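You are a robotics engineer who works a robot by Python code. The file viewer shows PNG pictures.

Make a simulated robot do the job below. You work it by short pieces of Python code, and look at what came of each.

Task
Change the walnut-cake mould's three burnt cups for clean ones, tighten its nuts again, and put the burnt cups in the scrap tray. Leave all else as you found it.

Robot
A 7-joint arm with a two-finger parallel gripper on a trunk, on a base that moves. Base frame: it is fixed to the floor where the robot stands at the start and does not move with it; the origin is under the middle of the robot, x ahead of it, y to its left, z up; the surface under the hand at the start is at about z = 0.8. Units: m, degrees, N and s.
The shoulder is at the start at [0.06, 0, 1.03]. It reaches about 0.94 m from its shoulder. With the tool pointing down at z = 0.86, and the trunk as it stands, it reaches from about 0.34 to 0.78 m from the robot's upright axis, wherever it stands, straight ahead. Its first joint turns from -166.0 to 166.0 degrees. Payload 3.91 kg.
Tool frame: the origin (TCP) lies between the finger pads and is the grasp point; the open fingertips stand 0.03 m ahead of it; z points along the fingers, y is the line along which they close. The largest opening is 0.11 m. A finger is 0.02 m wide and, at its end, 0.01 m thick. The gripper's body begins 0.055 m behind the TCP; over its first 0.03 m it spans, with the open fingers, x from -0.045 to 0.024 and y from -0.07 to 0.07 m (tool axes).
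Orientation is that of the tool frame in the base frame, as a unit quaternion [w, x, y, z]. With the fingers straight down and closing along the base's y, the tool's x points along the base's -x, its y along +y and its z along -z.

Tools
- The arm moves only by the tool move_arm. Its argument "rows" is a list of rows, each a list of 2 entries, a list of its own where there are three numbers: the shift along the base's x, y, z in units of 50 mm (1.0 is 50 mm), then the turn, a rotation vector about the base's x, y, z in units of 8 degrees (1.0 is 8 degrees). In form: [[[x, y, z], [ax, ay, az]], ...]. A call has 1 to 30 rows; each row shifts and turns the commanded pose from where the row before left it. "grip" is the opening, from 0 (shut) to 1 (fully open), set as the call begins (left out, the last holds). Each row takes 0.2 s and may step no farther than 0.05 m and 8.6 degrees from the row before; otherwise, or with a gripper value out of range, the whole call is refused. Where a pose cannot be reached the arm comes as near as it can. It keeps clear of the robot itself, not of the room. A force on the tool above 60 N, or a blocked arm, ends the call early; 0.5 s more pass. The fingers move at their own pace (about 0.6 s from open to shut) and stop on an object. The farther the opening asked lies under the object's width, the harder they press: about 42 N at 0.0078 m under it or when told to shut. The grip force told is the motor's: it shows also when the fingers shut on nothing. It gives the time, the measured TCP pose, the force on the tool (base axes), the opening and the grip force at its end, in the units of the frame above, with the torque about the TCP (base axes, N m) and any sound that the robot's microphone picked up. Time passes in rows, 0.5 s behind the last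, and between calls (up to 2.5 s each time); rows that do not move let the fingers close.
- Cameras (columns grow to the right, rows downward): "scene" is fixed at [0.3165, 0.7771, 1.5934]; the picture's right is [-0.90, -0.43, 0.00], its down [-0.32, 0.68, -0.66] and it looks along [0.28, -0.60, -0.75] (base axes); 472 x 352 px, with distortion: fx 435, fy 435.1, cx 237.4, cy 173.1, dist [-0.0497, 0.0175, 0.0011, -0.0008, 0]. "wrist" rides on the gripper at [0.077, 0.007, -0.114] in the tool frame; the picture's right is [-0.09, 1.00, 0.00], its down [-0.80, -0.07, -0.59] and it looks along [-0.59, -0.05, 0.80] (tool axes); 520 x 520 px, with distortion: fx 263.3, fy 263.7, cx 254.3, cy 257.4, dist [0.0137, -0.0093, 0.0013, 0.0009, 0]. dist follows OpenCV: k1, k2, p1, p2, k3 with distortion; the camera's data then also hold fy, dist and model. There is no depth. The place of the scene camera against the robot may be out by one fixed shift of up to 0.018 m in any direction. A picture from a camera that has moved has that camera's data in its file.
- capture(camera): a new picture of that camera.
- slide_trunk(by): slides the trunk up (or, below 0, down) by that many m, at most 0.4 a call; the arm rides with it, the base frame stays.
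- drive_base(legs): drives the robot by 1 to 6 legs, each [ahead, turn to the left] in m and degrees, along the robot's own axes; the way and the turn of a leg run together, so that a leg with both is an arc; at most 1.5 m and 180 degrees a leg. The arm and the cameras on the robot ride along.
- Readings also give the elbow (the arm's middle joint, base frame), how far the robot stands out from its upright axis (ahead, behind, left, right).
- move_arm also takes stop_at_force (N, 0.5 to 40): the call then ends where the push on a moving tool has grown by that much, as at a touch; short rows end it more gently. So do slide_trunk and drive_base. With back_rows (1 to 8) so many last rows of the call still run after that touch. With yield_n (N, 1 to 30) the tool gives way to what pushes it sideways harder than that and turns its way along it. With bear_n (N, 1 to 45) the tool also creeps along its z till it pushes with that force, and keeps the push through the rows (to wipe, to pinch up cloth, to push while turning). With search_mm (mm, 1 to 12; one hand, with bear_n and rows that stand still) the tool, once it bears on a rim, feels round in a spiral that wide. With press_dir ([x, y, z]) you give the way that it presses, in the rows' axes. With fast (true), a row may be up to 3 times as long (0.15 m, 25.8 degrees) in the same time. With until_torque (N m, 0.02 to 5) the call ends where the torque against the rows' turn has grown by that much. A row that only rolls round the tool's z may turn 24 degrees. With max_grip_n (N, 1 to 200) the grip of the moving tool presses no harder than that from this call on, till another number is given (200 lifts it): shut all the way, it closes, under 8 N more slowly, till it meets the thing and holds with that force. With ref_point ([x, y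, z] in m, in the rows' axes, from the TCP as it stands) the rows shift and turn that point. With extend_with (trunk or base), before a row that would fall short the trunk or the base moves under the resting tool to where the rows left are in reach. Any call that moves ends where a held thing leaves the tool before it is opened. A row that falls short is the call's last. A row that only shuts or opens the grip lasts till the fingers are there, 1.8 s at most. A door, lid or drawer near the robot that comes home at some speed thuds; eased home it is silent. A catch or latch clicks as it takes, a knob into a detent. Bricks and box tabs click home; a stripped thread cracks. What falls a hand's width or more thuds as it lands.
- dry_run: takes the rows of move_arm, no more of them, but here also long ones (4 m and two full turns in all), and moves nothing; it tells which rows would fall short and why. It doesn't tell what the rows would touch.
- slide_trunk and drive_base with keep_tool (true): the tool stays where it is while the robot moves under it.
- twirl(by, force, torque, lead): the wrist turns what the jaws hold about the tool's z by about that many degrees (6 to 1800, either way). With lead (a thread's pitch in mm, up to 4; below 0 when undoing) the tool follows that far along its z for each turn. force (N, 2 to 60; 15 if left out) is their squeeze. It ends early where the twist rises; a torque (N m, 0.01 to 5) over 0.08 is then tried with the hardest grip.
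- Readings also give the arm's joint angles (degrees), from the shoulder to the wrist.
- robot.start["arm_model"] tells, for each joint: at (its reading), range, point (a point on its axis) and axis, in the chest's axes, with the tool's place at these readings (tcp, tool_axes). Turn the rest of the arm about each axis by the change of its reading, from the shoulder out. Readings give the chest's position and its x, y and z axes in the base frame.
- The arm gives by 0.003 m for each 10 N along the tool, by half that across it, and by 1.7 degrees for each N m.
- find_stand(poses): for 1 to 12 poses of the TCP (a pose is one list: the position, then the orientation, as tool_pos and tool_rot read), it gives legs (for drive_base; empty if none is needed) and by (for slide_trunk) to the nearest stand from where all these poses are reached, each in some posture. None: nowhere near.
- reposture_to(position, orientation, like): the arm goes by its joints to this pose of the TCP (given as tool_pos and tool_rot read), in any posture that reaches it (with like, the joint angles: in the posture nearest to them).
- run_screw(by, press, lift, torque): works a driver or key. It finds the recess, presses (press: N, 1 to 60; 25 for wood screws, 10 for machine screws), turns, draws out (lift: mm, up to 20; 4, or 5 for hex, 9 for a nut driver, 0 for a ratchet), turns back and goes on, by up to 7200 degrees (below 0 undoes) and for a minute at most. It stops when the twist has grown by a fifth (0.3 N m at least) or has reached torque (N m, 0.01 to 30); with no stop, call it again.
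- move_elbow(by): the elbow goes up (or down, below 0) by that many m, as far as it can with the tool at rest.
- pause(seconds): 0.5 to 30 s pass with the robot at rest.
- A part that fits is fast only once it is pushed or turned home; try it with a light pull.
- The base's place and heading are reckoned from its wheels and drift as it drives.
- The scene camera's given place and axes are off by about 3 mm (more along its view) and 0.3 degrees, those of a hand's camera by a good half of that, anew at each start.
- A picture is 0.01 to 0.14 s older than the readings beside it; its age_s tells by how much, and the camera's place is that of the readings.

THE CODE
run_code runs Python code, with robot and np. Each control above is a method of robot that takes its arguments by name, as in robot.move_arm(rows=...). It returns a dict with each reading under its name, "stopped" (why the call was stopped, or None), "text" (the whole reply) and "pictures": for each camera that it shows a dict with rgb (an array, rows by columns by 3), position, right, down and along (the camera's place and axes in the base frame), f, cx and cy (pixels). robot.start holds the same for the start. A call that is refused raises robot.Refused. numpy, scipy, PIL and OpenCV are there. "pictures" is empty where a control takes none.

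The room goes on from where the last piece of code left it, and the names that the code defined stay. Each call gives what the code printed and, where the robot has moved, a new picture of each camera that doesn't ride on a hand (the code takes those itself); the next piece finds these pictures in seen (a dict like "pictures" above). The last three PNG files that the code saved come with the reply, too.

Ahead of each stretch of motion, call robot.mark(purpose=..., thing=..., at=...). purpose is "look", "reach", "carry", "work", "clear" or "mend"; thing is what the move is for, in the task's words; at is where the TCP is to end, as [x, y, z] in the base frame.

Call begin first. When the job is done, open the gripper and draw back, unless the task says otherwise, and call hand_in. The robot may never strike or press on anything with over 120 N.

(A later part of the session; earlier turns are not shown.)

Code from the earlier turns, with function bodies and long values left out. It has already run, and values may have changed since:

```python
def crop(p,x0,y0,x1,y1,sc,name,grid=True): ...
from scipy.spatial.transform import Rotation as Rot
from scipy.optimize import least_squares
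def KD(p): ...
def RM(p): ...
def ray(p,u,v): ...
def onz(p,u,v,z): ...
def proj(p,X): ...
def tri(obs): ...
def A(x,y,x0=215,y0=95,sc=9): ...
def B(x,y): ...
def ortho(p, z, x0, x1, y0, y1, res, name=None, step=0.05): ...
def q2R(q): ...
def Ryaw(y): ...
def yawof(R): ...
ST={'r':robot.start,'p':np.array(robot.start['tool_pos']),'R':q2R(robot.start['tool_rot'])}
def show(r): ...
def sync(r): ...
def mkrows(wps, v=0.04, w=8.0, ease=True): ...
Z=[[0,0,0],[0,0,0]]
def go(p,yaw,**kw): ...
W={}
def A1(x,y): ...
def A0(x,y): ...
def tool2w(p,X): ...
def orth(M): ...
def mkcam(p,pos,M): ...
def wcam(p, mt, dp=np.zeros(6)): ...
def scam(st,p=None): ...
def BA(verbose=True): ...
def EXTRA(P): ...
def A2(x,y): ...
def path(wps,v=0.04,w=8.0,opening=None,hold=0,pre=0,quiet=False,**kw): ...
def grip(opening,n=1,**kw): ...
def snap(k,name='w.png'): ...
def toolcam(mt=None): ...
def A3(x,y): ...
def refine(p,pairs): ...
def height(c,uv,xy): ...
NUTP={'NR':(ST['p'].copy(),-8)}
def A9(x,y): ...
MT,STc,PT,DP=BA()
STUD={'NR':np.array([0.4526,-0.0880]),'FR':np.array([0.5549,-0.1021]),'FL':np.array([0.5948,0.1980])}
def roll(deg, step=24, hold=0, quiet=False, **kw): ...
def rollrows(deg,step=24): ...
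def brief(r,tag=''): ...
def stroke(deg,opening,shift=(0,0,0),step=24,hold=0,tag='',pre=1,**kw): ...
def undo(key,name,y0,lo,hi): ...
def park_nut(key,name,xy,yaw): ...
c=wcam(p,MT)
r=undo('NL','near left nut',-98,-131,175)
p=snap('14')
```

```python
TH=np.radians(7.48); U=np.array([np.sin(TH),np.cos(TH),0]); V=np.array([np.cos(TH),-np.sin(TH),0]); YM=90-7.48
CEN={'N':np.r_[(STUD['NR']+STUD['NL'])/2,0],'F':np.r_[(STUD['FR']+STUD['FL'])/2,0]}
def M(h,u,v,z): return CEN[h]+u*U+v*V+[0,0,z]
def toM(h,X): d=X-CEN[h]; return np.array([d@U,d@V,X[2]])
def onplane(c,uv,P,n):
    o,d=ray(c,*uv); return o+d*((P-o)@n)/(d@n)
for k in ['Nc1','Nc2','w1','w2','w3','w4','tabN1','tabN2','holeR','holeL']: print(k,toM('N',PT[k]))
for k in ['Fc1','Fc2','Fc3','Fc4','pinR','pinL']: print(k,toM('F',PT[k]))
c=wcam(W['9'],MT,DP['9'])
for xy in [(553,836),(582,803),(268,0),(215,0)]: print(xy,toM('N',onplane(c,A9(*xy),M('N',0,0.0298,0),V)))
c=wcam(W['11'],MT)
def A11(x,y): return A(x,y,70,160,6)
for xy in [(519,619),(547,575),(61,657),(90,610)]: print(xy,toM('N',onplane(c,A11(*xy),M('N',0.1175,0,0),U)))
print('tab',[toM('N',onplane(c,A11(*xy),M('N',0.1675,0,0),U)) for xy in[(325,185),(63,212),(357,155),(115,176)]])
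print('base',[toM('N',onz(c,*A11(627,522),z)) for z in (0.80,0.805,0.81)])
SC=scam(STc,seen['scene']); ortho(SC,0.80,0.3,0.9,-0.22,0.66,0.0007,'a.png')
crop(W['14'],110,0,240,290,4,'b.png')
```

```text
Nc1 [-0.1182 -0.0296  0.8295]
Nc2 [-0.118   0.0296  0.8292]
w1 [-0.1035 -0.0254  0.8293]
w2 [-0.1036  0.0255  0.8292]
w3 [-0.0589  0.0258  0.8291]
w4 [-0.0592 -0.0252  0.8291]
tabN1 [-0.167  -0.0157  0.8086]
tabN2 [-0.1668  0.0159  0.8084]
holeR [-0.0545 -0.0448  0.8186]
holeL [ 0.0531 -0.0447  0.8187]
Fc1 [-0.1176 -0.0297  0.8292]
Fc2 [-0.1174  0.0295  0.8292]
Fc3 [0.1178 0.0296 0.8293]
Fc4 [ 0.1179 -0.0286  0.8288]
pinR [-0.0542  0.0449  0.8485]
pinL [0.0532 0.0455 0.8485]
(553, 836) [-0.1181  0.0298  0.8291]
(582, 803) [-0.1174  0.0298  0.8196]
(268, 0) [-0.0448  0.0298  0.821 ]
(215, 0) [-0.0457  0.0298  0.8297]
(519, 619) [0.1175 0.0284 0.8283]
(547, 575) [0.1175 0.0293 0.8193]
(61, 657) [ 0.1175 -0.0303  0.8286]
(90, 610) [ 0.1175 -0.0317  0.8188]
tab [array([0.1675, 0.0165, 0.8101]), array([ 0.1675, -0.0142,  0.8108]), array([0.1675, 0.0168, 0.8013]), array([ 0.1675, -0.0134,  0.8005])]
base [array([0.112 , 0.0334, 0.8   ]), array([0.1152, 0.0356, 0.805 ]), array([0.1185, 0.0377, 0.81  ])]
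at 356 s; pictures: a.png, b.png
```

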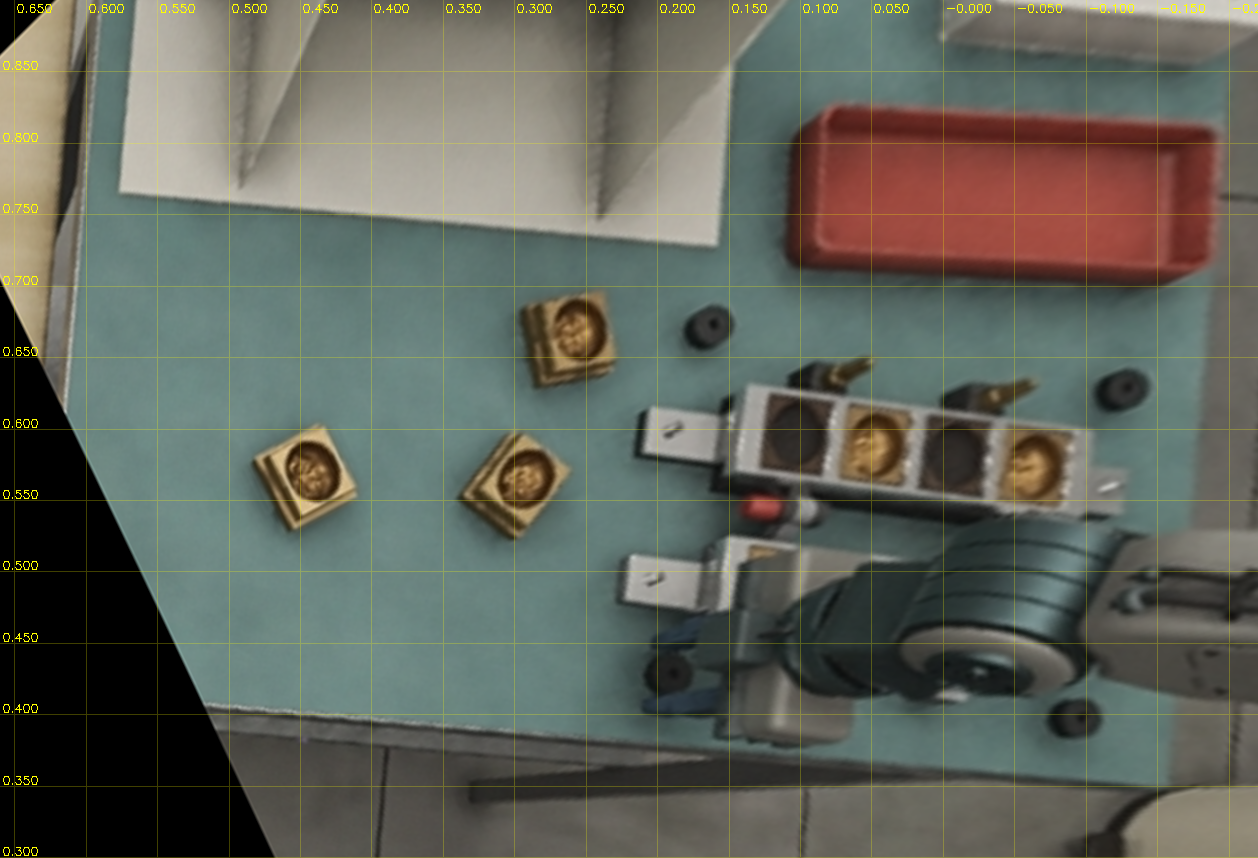

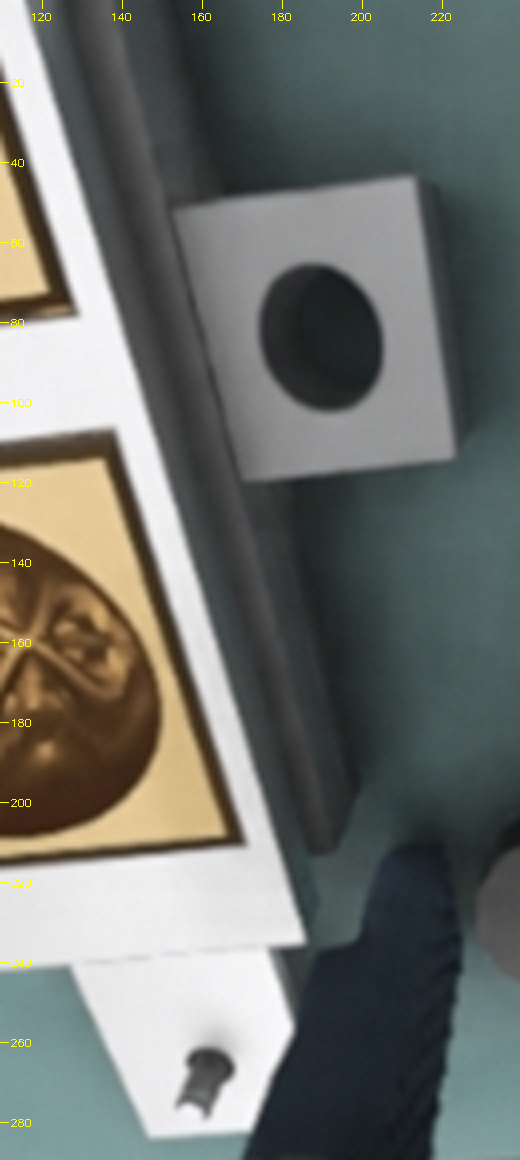

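```python
c=wcam(W['14'],MT)
b=onz(c,199.5,195.8,0.80); print('base bottom',toM('N',b),'top',toM('N',height(c,(193.5,212.8),b[:2])), 'inner',toM('N',onz(c,187,213.3,0.812)))
robot.mark(purpose='reach',thing='near retaining frame',at=list(M('N',0,0,0.8495)))
path([(ST['p']+[0,0,0.035],82)],v=0.035,quiet=True) if False else None
p0=ST['p'].copy()
path([(p0+[0,0,0.04],82),(p0+[0.01,-0.03,0.056],82.3),(M('N',0.02,0,0.89),YM),(M('N',0,0,0.875),YM)],opening=0.05)
p=snap('15')
```

```text
base bottom [ 0.1084 -0.0336  0.8   ] top [ 0.1086 -0.0339  0.8213] inner [ 0.113  -0.0274  0.812 ]
t 357.6 pos [0.4735, 0.0631, 0.8762] yaw 82.7 z-axis [ 0.0002  0.0028 -1.    ] F [-0.3, 0.4, 0.1] M [0.02, -0.01, 0.03] open 0.0499 gf 0.1 stop None
    joint angles: [21.8, 30.8, 36.7, 122.0, -30.7, 36.5, -46.3]
    joints allow a turn about the tool's z of: [300.0, -160.0]
at 358 s; pictures: scene, w.png
```

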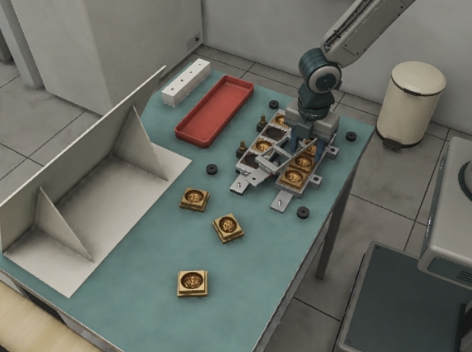

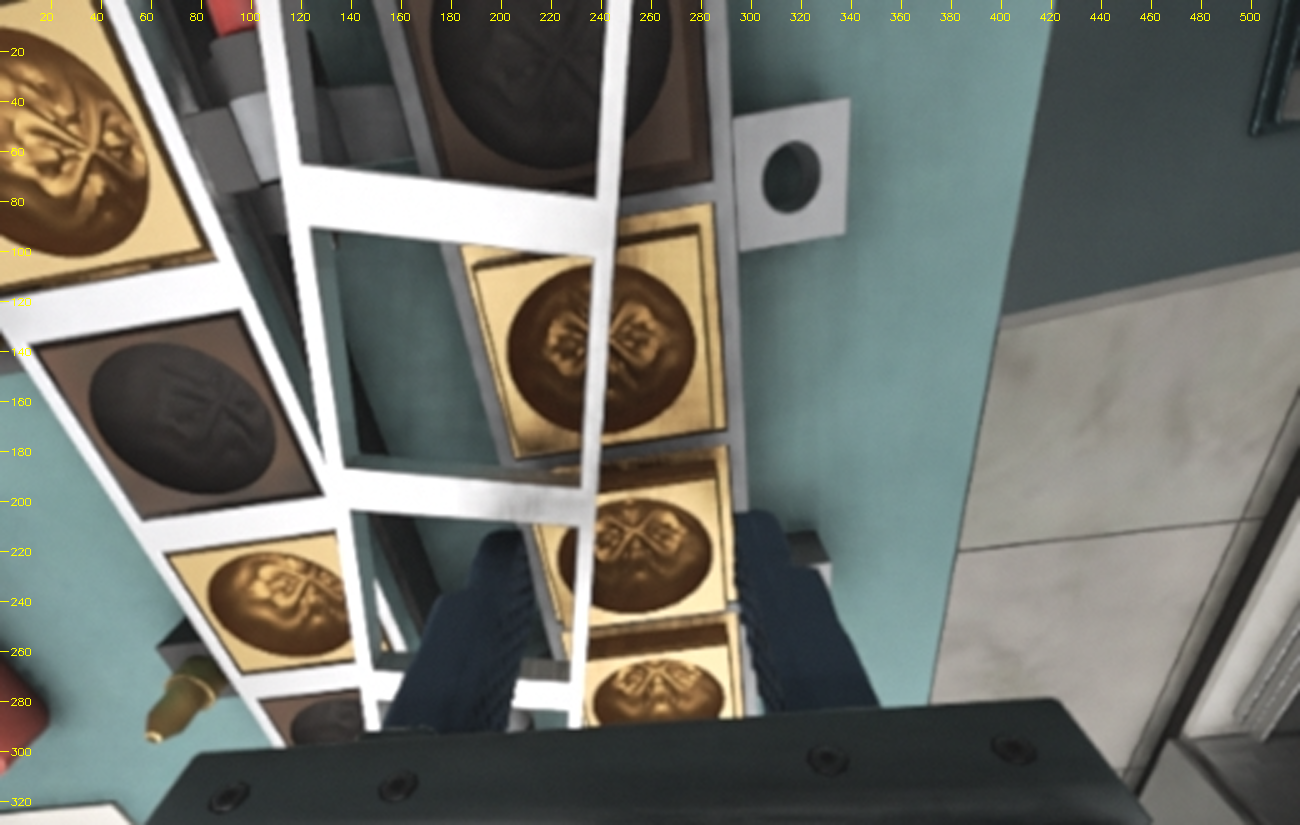

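```python
print(ST['r']['text'])
s2=robot.capture(camera='scene')['pictures']['scene']
crop(s2,215,90,365,225,9,'a.png')
p=snap('16',None)
crop(p,90,130,340,300,5,'b.png')
crop(p,0,0,520,520,2,'c.png')
```

```text
clock: 357.6
tool_pos: [0.4735, 0.0631, 0.8762]
tool_rot: [0.001, -0.661, 0.751, 0.001]
contact_force: [-0.3, 0.4, 0.1]
moment: [0.02, -0.01, 0.03]
opening: 0.0499
gripper_force: 0.1
joint angles: [21.8, 30.8, 36.7, 122.0, -30.7, 36.5, -46.3]
elbow: [0.277, -0.0584, 1.342]
joints allow a turn about the tool's z of: [300.0, -160.0]
trunk travel left (down, up): [-0.477, 0.133]
robot x, y, heading: [0.0004, -0.0015, 0.1]
stands out: [0.533, 0.25, 0.258, 0.258]
chest position: [-0.0002, 0.0007, 1.0324]
chest axes: [[1.0, -0.0005, 0.0], [0.0005, 1.0, 0.0], [0.0, 0.0, 1.0]]
at 358 s; pictures: a.png, b.png, c.png
```

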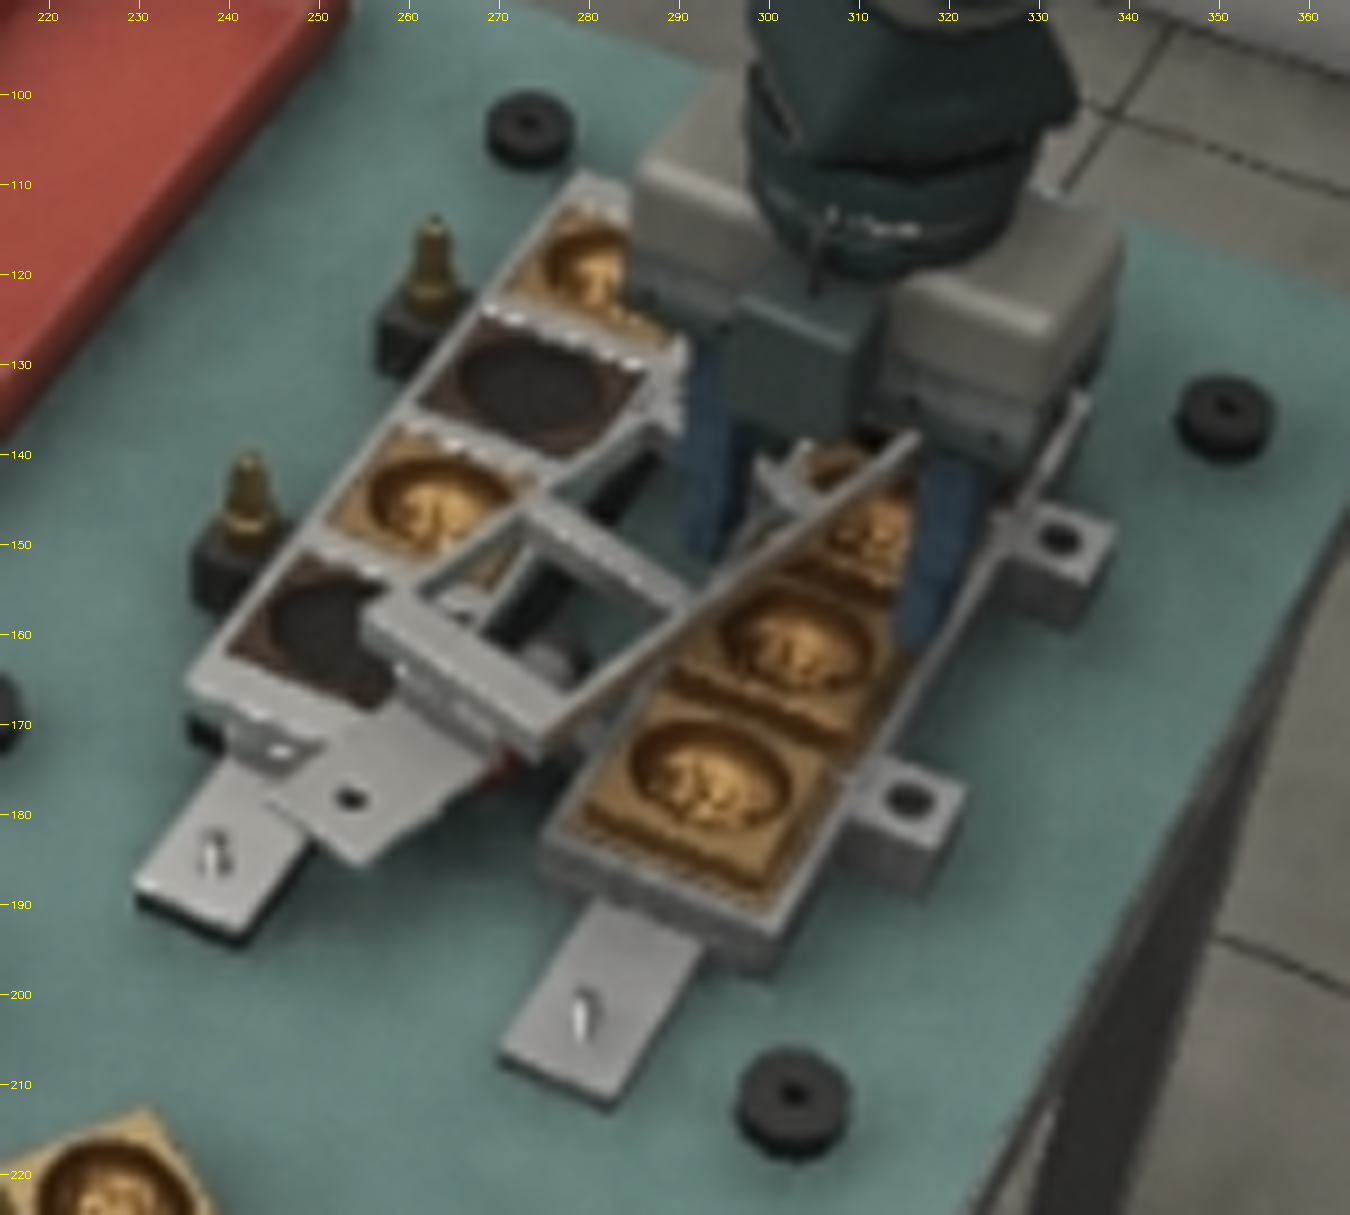

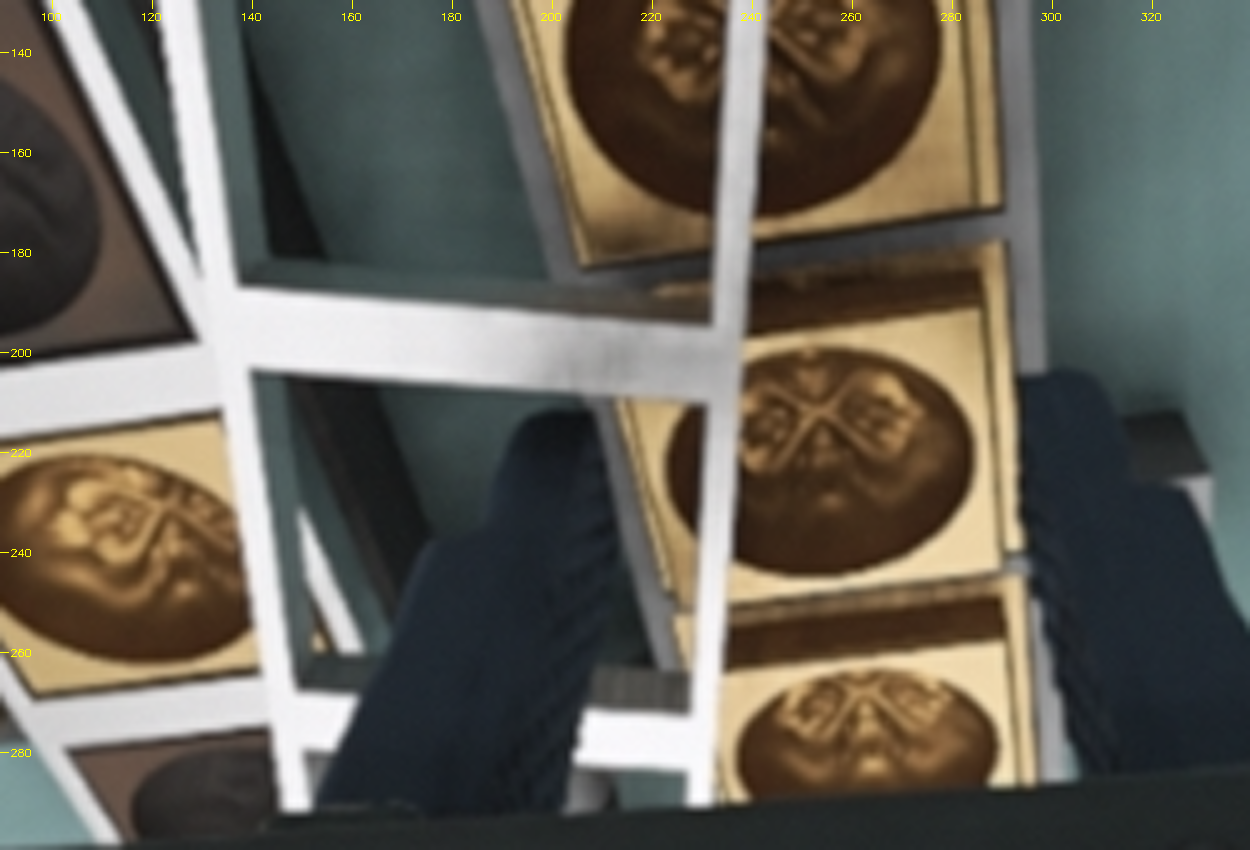

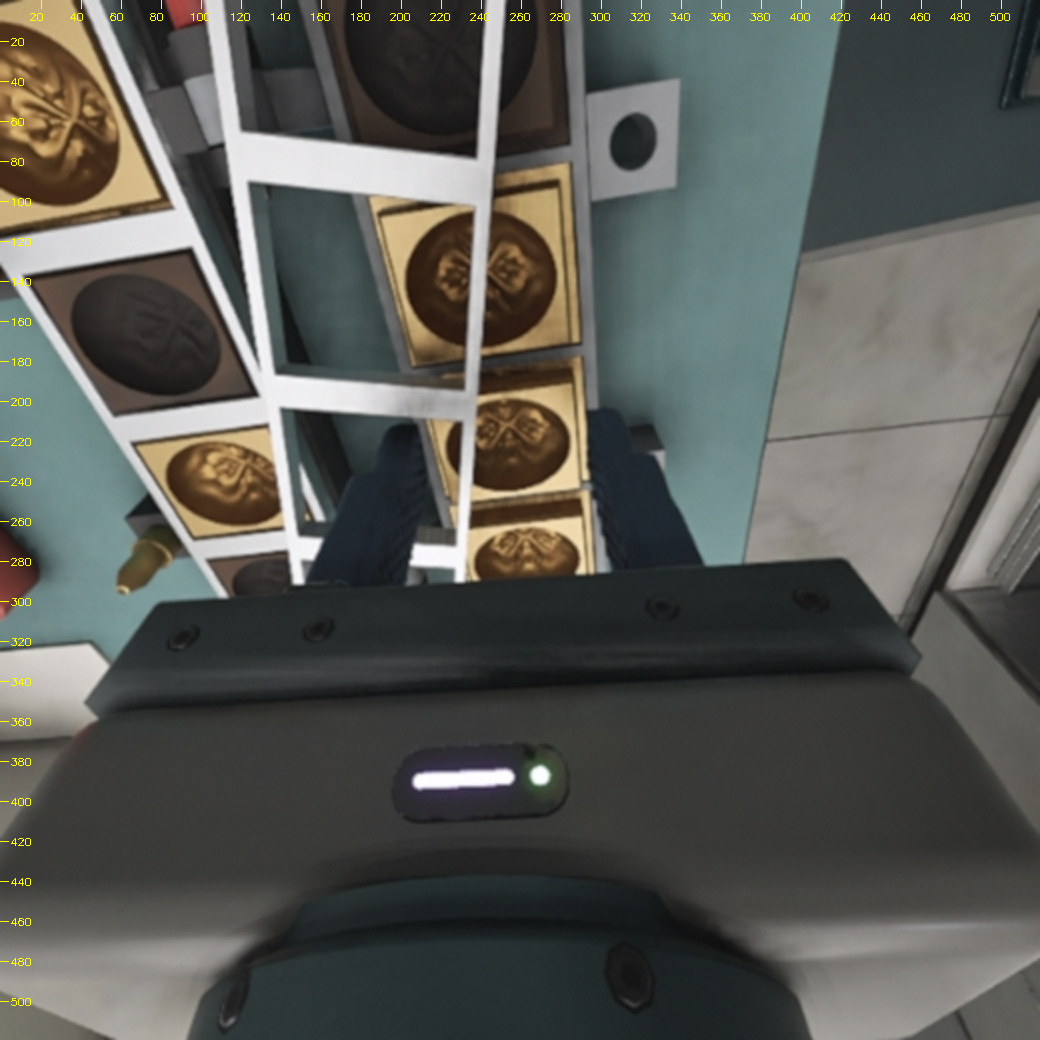

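```python
def Ab(x,y): return A(x,y,90,130,5)
def Ac(x,y): return A(x,y,0,0,2)
def As(x,y): return A(x,y,215,90,9)
SC=scam(STc,s2); c=wcam(W['16'],MT)
def fit6(obs,x0,prior=None):
    def T(x,P): return x[:3]+Rot.from_rotvec(x[3:]).apply(P)
    def res(x):
        r=np.concatenate([(proj(cam,T(x,np.array(P,float)))[0]-uv)/0.5 for cam,P,uv in obs])
        return r if prior is None else np.r_[r,prior(x)]
    o=least_squares(res,x0,x_scale=0.001,loss='soft_l1'); print('res px',np.round(o.fun[:2*len(obs)].reshape(-1,2)*0.5,1).tolist())
    return o.x,(lambda P:T(o.x,np.array(P,float)))
# local axes: x=v (away from the robot), y=u (to the left)
hw=0.0255
obs=[(c,(hw,-0.0048,0),Ab(237,285)),(c,(-hw,-0.0048,0),Ab(714,326)),(c,(hw,0.0048,0),Ab(249,367)),(c,(-hw,0.0048,0),Ab(705,402)),
(c,(hw,0.0492,0),Ab(296,690)),(c,(-hw,0.0492,0),Ab(690,713)),(c,(hw,-0.0588,0),Ac(239,130)),(c,(-hw,-0.0588,0),Ac(477,158)),(c,(hw,-0.0492,0),Ac(248,180)),(c,(-hw,-0.0492,0),Ac(476,205)),
(SC,(0.0297,0.1178,0),As(362,608)),(SC,(-0.0297,0.1178,0),As(538,733)),(SC,(0,0.1518,-0.02),As(351,798))]
x,Tf=fit6(obs,np.r_[0.51,0.04,0.85,0,0,-0.3]); print(x[:3],Rot.from_rotvec(x[3:]).as_euler('ZYX',degrees=True))
for P in [(0,0,0),(0,0.1178,0),(0,-0.1178,0),(0,0.1518,-0.02),(0,-0.1518,-0.02),(0.03,0,0),(-0.03,0,0)]: print(P,Tf(P))
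Ri=Rot.from_rotvec(x[3:]).inv()
for sy in(-1,1):
    for dx in(-.01,.01):
        for t in (0,0.01): print('tip in frame',sy,Ri.apply(tool2w(c,[dx,sy*(0.025+t),0.03])-x[:3]))
# mould now (far frame windows, lugs, studs)
obsm=[(SC,(0.1035,0.1518,0.821),As(213,845)),(SC,(0,0.1518,0.821),As(585,1000)),(SC,(-0.0448,0.0538,0.8187),As(909,801)),(SC,(-0.0448,-0.0538,0.8187),As(1059,540)),
(SC,(0.1485,0.0538,0.8485),As(250,455)),(SC,(0.1485,-0.0538,0.8485),As(435,220)),(c,(-0.0448,-0.0538,0.8187),Ac(633,141)),
(c,(0.1035-hw,-0.0588,0.8293),Ac(173,209)),(c,(0.1035-hw,-0.0492,0.8293),Ac(192,247)),(c,(0.1035+hw,-0.0492,0.8293),Ac(21,275)),(c,(0.1035+hw,-0.0048,0.8293),Ac(114,417)),(c,(0.1035-hw,-0.0048,0.8293),Ac(260,396)),(c,(0.1035+hw,0.0048,0.8293),Ac(130,443)),(c,(0.1035+hw,0.0492,0.8293),Ac(194,539))]
xm,Tm=fit6(obsm,np.r_[CEN['N'],0,0,-TH],prior=lambda x:np.r_[x[2]/0.0005,x[3:5]/1e-5]); print(xm[:3],np.degrees(xm[3:]),CEN['N'])
```

```text
res px [[0.2, 0.0], [-0.7, -0.5], [0.2, 0.5], [0.2, 0.3], [-0.0, 0.6], [-0.2, 0.1], [0.7, -1.2], [0.1, -0.9], [-0.1, 0.0], [-0.8, 0.3], [-0.4, 0.6], [-0.1, 0.8], [-0.4, 0.1]]
[0.5058 0.0369 0.8517] [-18.2014  -2.148    4.0602]
(0, 0, 0) [0.5058 0.0369 0.8517]
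(0, 0.1178, 0) [0.5422 0.1486 0.86  ]
(0, -0.1178, 0) [ 0.4694 -0.0748  0.8433]
(0, 0.1518, -0.02) [0.5539 0.182  0.8425]
(0, -0.1518, -0.02) [ 0.46  -0.106  0.821]
(0.03, 0, 0) [0.5343 0.0275 0.8528]
(-0.03, 0, 0) [0.4773 0.0463 0.8506]
tip in frame -1 [-0.0164  0.029  -0.0067]
tip in frame -1 [-0.0066  0.0309 -0.0072]
tip in frame -1 [-0.0126  0.0094 -0.0055]
tip in frame -1 [-0.0028  0.0113 -0.006 ]
tip in frame 1 [-0.0654  0.0197 -0.0042]
tip in frame 1 [-0.0752  0.0179 -0.0037]
tip in frame 1 [-0.0616  0.0001 -0.003 ]
tip in frame 1 [-0.0715 -0.0017 -0.0025]
res px [[0.4, -0.6], [0.1, -0.4], [-0.2, 0.5], [-0.2, 0.4], [-0.3, 1.1], [-0.5, 1.3], [0.8, 0.9], [-0.7, -1.6], [-1.0, -0.6], [0.5, 0.4], [-0.1, 0.1], [-0.3, -0.1], [0.2, -0.3], [0.5, 1.2]]
[ 0.4719  0.0468 -0.0002] [-0.     -0.     -3.8299] [0.4723 0.0626 0.    ]
at 358 s; pictures: none, as the robot has not moved
```

```python
Rf=Rot.from_rotvec(x[3:]); Rg=Rf*Ryaw(90); nf=Rf.apply([0,0,1]); gp=x[:3]+nf*0.0195
robot.mark(purpose='mend',thing='near retaining frame',at=list(gp))
r=path([(ST['p']+[0,0,0.02],ST['R'])],v=0.01,stop_at_force=4); assert r['stopped'] is None
r=path([(gp+nf*0.024,Rg)],v=0.015,w=4,opening=0.078)
p=snap('17')
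```

```text
t 359.1 pos [0.4715, 0.062, 0.895] yaw 82.7 z-axis [ 0.0015  0.0013 -1.    ] F [-0.6, 0.1, 0.1] M [-0.02, 0.01, 0.03] open 0.0499 gf 0.1 stop None
    joint angles: [23.6, 28.5, 38.7, 121.8, -28.3, 38.7, -48.3]
    joints allow a turn about the tool's z of: [300.0, -160.0]
t 360.2 pos [0.5043, 0.0351, 0.8936] yaw 72.2 z-axis [ 0.0532  0.056  -0.997 ] F [0.1, -0.6, 0.2] M [0.0, 0.0, -0.01] open 0.0782 gf 0.0 stop None
    joint angles: [26.7, 30.3, 36.5, 118.5, -25.6, 35.5, -45.9]
    joints allow a turn about the tool's z of: [300.0, -160.0]
at 360 s; pictures: scene, w.png
```

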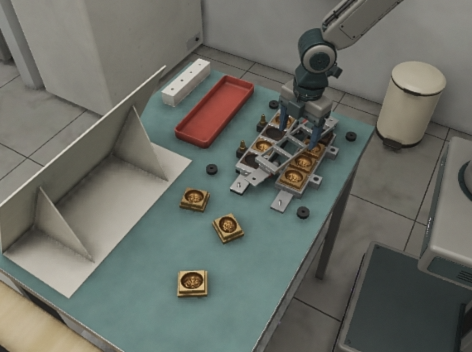

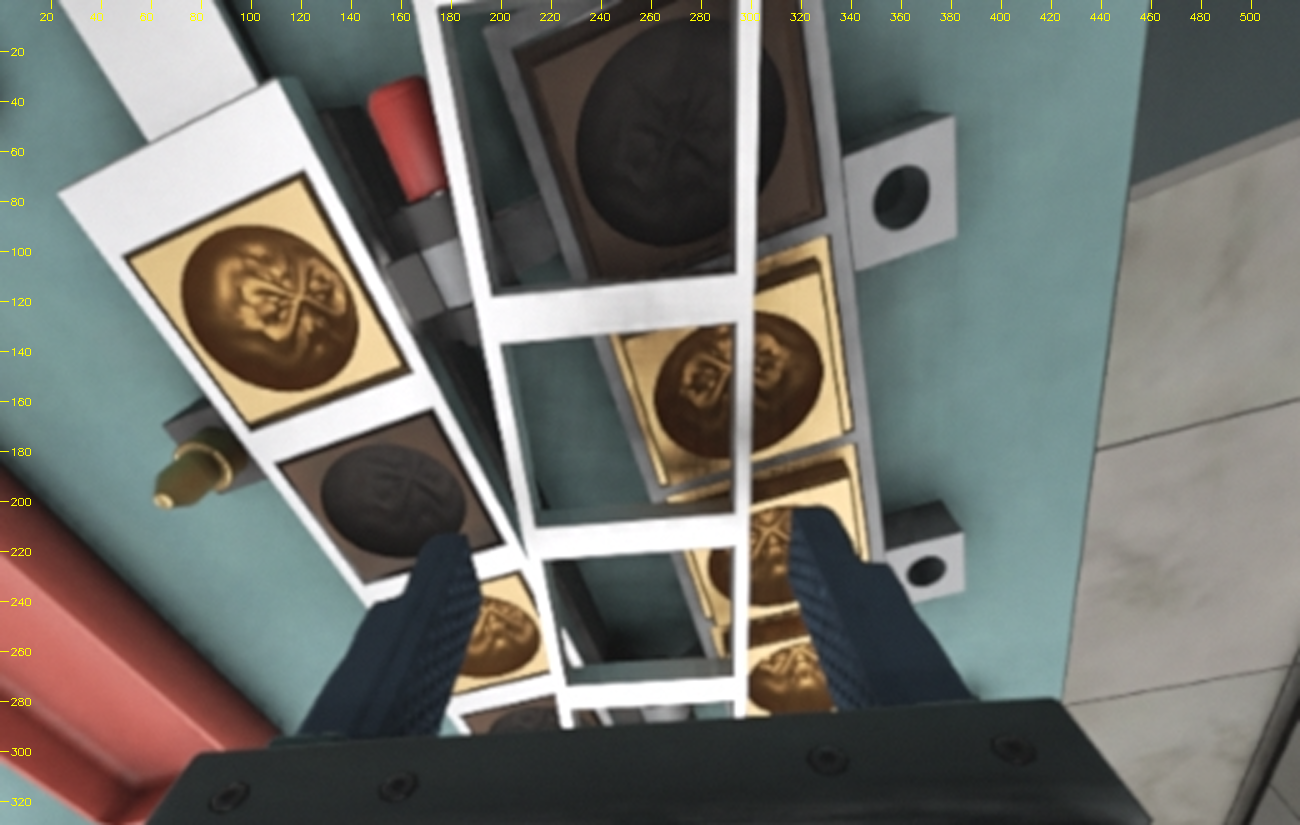

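```python
def Aw(x,y): return A(x,y,0,0,2.5)
c17=wcam(W['17'],MT)
obs2=obs+[(c17,(hw,-0.0588,0),Aw(492,296)),(c17,(-hw,-0.0588,0),Aw(737,274)),(c17,(hw,-0.0492,0),Aw(501,344)),(c17,(-hw,-0.0492,0),Aw(736,321)),(c17,(hw,-0.0048,0),Aw(536,528)),(c17,(-hw,-0.0048,0),Aw(734,513)),(c17,(hw,0.0492,0),Aw(567,685)),(c17,(-hw,0.0492,0),Aw(733,676))]
x,Tf=fit6(obs2,x); print(x[:3],Rot.from_rotvec(x[3:]).as_euler('ZYX',degrees=True))
Rf=Rot.from_rotvec(x[3:]); Rg=Rf*Ryaw(90); nf=Rf.apply([0,0,1]); gp=x[:3]+nf*0.0192
r=path([(gp,Rg)],v=0.012,stop_at_force=4); assert r['stopped'] is None
grip(0.0,n=3)
p=snap('18')
r=path([(gp+[0,0,0.02],Rg)],v=0.005,stop_at_force=8,hold=2)
p=snap('19','w2.png')
```

```text
res px [[0.6, 0.2], [-0.1, 0.0], [0.6, 0.6], [0.8, 0.8], [0.4, 0.4], [0.1, 0.3], [0.8, -1.6], [1.1, -0.8], [0.0, -0.1], [0.1, 0.6], [-0.4, 0.9], [-0.1, 1.1], [-0.3, 0.4], [-0.9, -0.6], [-0.8, -0.9], [-0.7, -0.1], [-0.6, 0.7], [-0.5, -0.0], [-0.4, 0.0], [-0.6, 0.4], [-0.5, -0.2]]
[0.5054 0.0369 0.8522] [-18.3184  -1.8904   3.3958]
t 361.4 pos [0.5064, 0.0368, 0.8711] yaw 71.6 z-axis [ 0.0484  0.0423 -0.9979] F [0.2, 1.2, 0.4] M [0.0, 0.0, 0.03] open 0.0782 gf 0.1 stop None
    joint angles: [23.6, 32.5, 33.4, 118.8, -28.2, 33.2, -42.8]
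    joints allow a turn about the tool's z of: [300.0, -160.0]
t 362.4 pos [0.5063, 0.0368, 0.8713] yaw 71.6 z-axis [ 0.05    0.0434 -0.9978] F [-0.2, 0.5, -0.4] M [0.01, 0.01, 0.01] open 0.0586 gf 41.8 stop None
    mean force: [-0.35, 0.08, 0.37]
    joint angles: [23.6, 32.6, 33.5, 118.7, -28.2, 33.3, -42.9]
    joints allow a turn about the tool's z of: [300.0, -160.0]
t 364.2 pos [0.5029, 0.0357, 0.8901] yaw 71.6 z-axis [ 0.05    0.0434 -0.9978] F [-0.5, -0.3, -1.9] M [0.02, -0.01, -0.02] open 0.0586 gf 42.2 stop None
    mean force: [0.06, -0.13, -1.66]
    joint angles: [25.4, 30.3, 35.4, 118.6, -26.1, 35.5, -44.6]
    joints allow a turn about the tool's z of: [300.0, -160.0]
at 364 s; pictures: scene, w.png, w2.png
```

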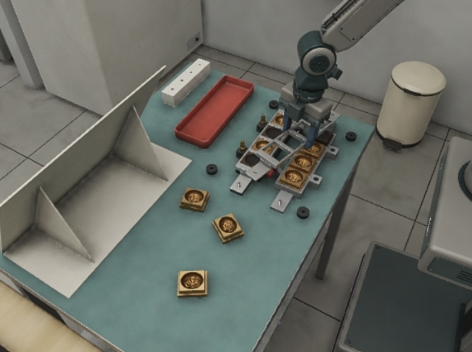

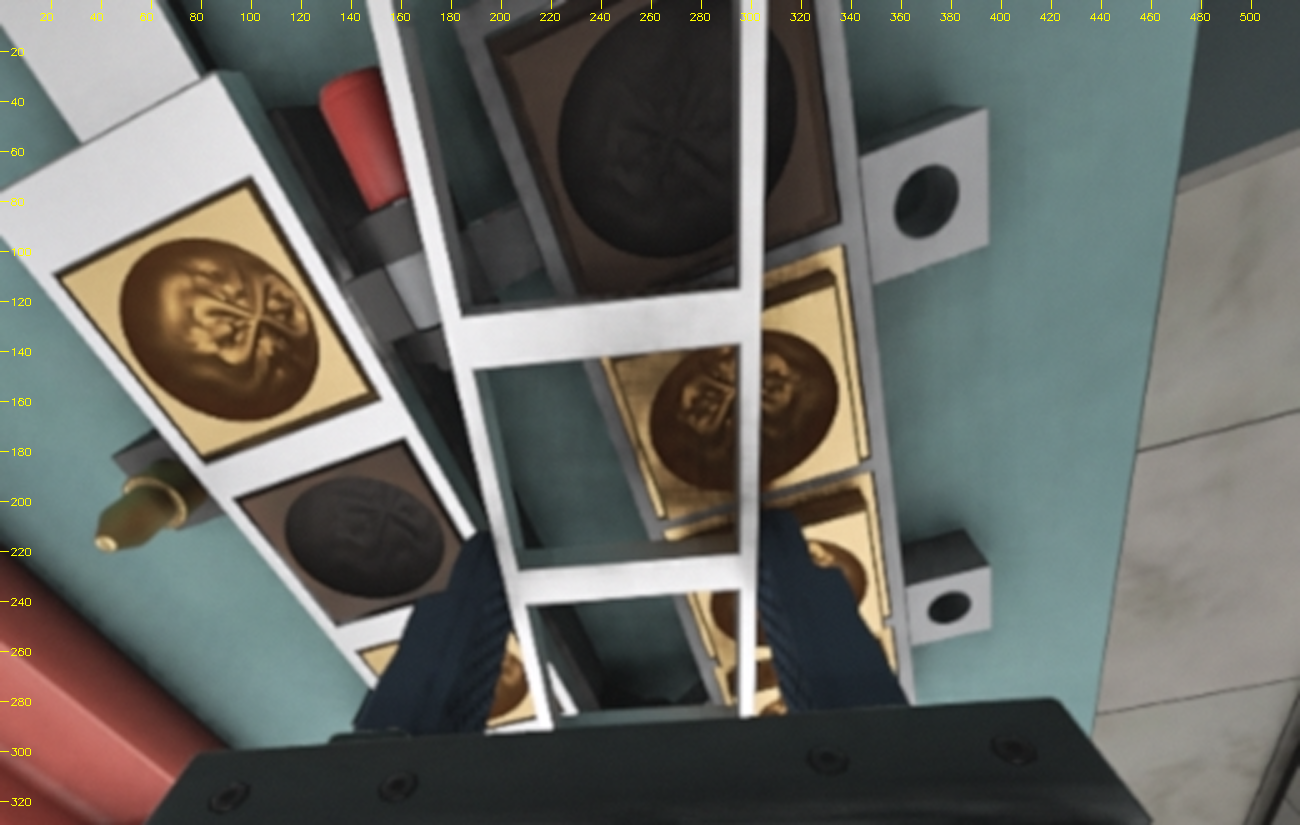

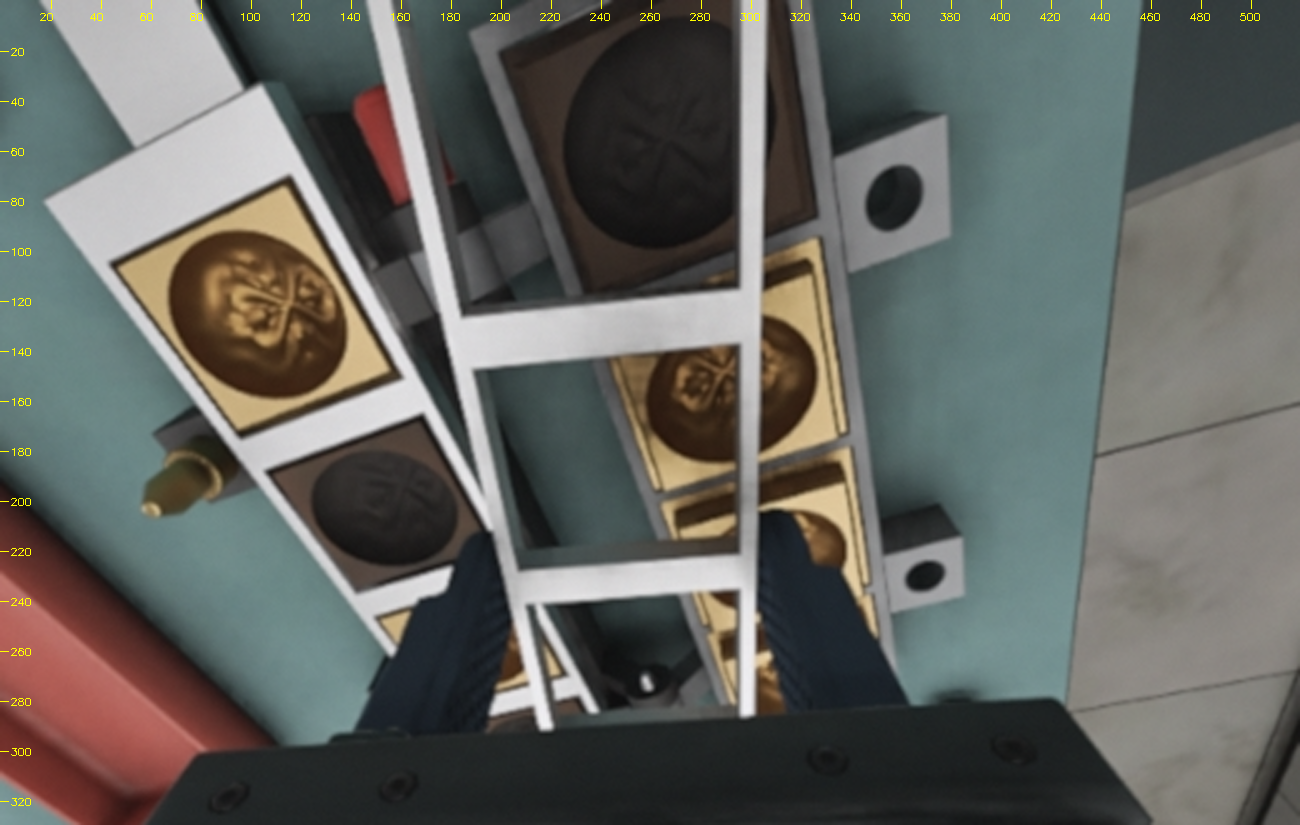

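```python
PK=np.array([0.456,0.42]); YP=85.5
robot.mark(purpose='carry',thing='near retaining frame',at=[*PK,0.843])
path([([0.503,0.04,0.905],Rg),([0.48,0.15,0.908],82),([0.458,0.39,0.90],YP),([*PK,0.88],YP),([*PK,0.855],YP)],v=0.04,w=5)
p=snap('20')
r=go([*PK,0.835],YP,v=0.003,stop_at_force=3.5)
p=snap('21','w2.png')
```

```text
t 367.1 pos [0.4539, 0.4212, 0.8562] yaw 85.9 z-axis [-0.0027  0.0029 -1.    ] F [-0.4, 0.2, -1.7] M [0.08, -0.04, -0.04] open 0.0586 gf 42.2 stop None
    joint angles: [-24.3, 50.6, 34.9, 88.0, -33.8, 52.3, -15.4]
    joints allow a turn about the tool's z of: [250.0, -170.0]
t 369.1 pos [0.456, 0.4213, 0.841] yaw 85.9 z-axis [-0.0017 -0.007  -1.    ] F [0.7, -0.1, -1.6] M [-0.01, 0.0, 0.02] open 0.0586 gf 41.9 stop stopped in row 7: the force on the tool changed by as much as was asked; the commanded pose now lies on the row's line, as far along as the tool got
    joint angles: [-25.0, 52.0, 33.9, 87.6, -34.4, 51.5, -15.0]
    joints allow a turn about the tool's z of: [250.0, -170.0]
    stopped in row 7: the force on the tool changed by as much as was asked; the commanded pose now lies on the row's line, as far along as the tool got
at 369 s; pictures: scene, w.png, w2.png
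```

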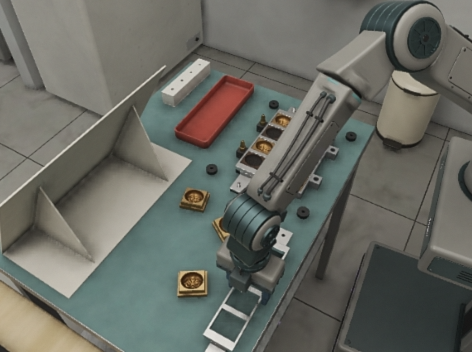

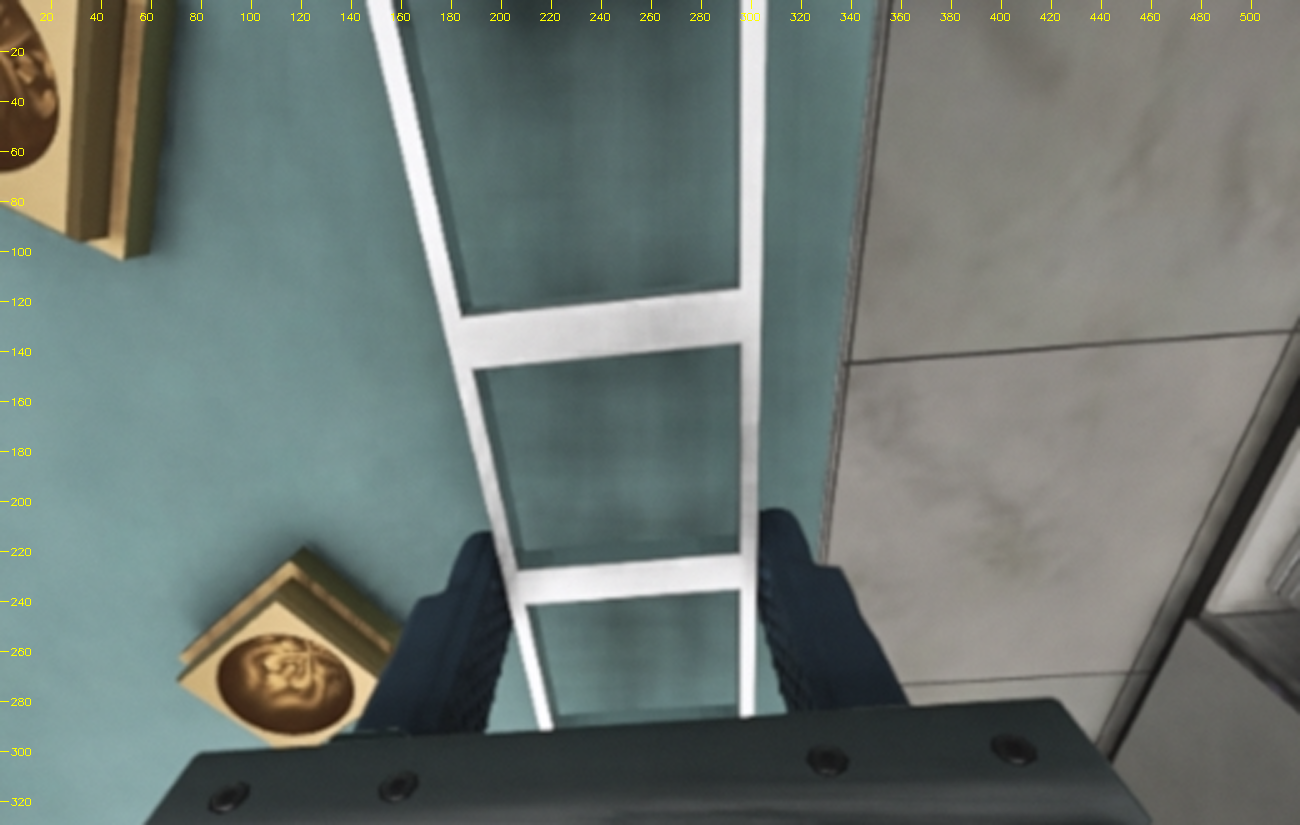

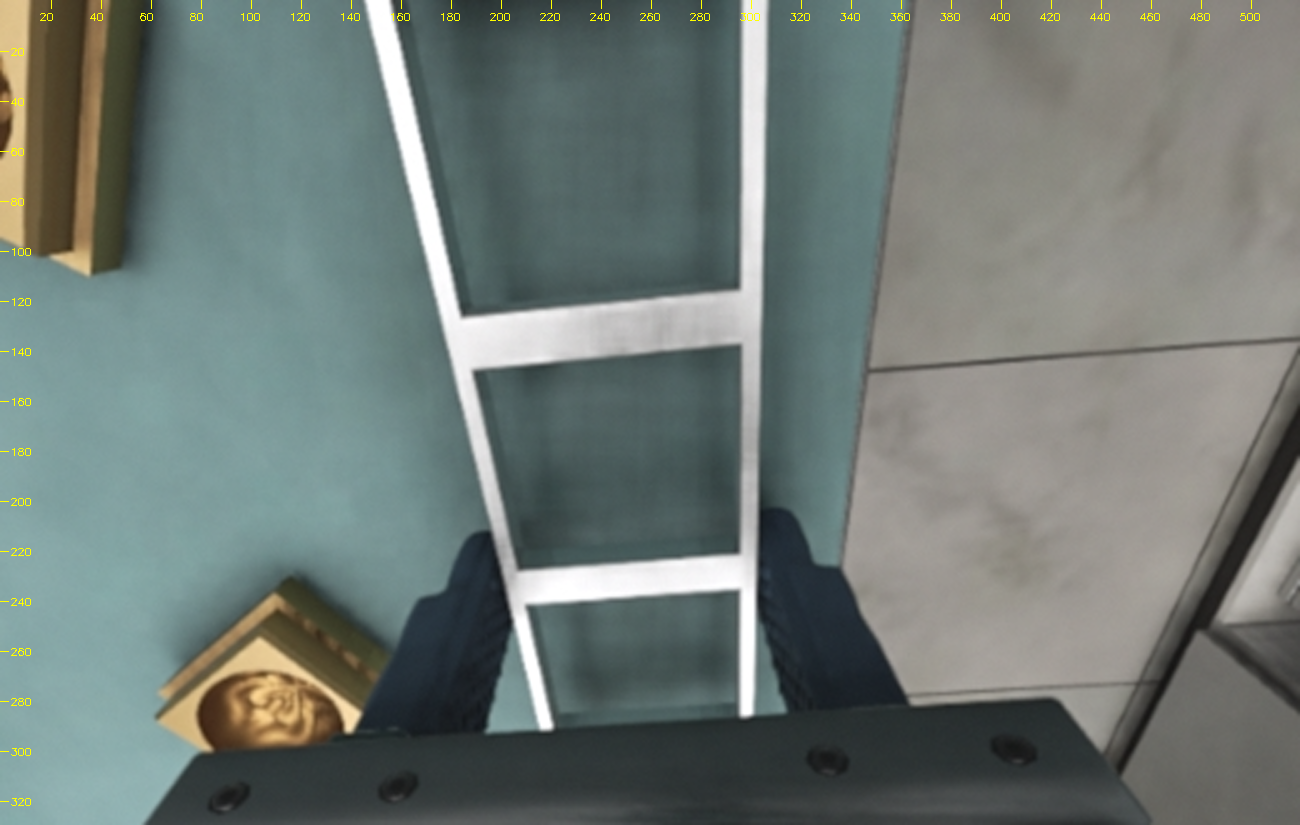

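```python
FRP=(ST['p'].copy(),YP)
crop(W['11'],50,0,420,140,4,'a.png'); crop(W['13'],255,0,520,125,5,'b.png')
im=np.hstack([W['20']['rgb'][0:300,0:170],W['21']['rgb'][0:300,0:170]]); crop({'rgb':im},0,0,340,300,4,'c.png')
```

```text
at 369 s; pictures: a.png, b.png, c.png
```

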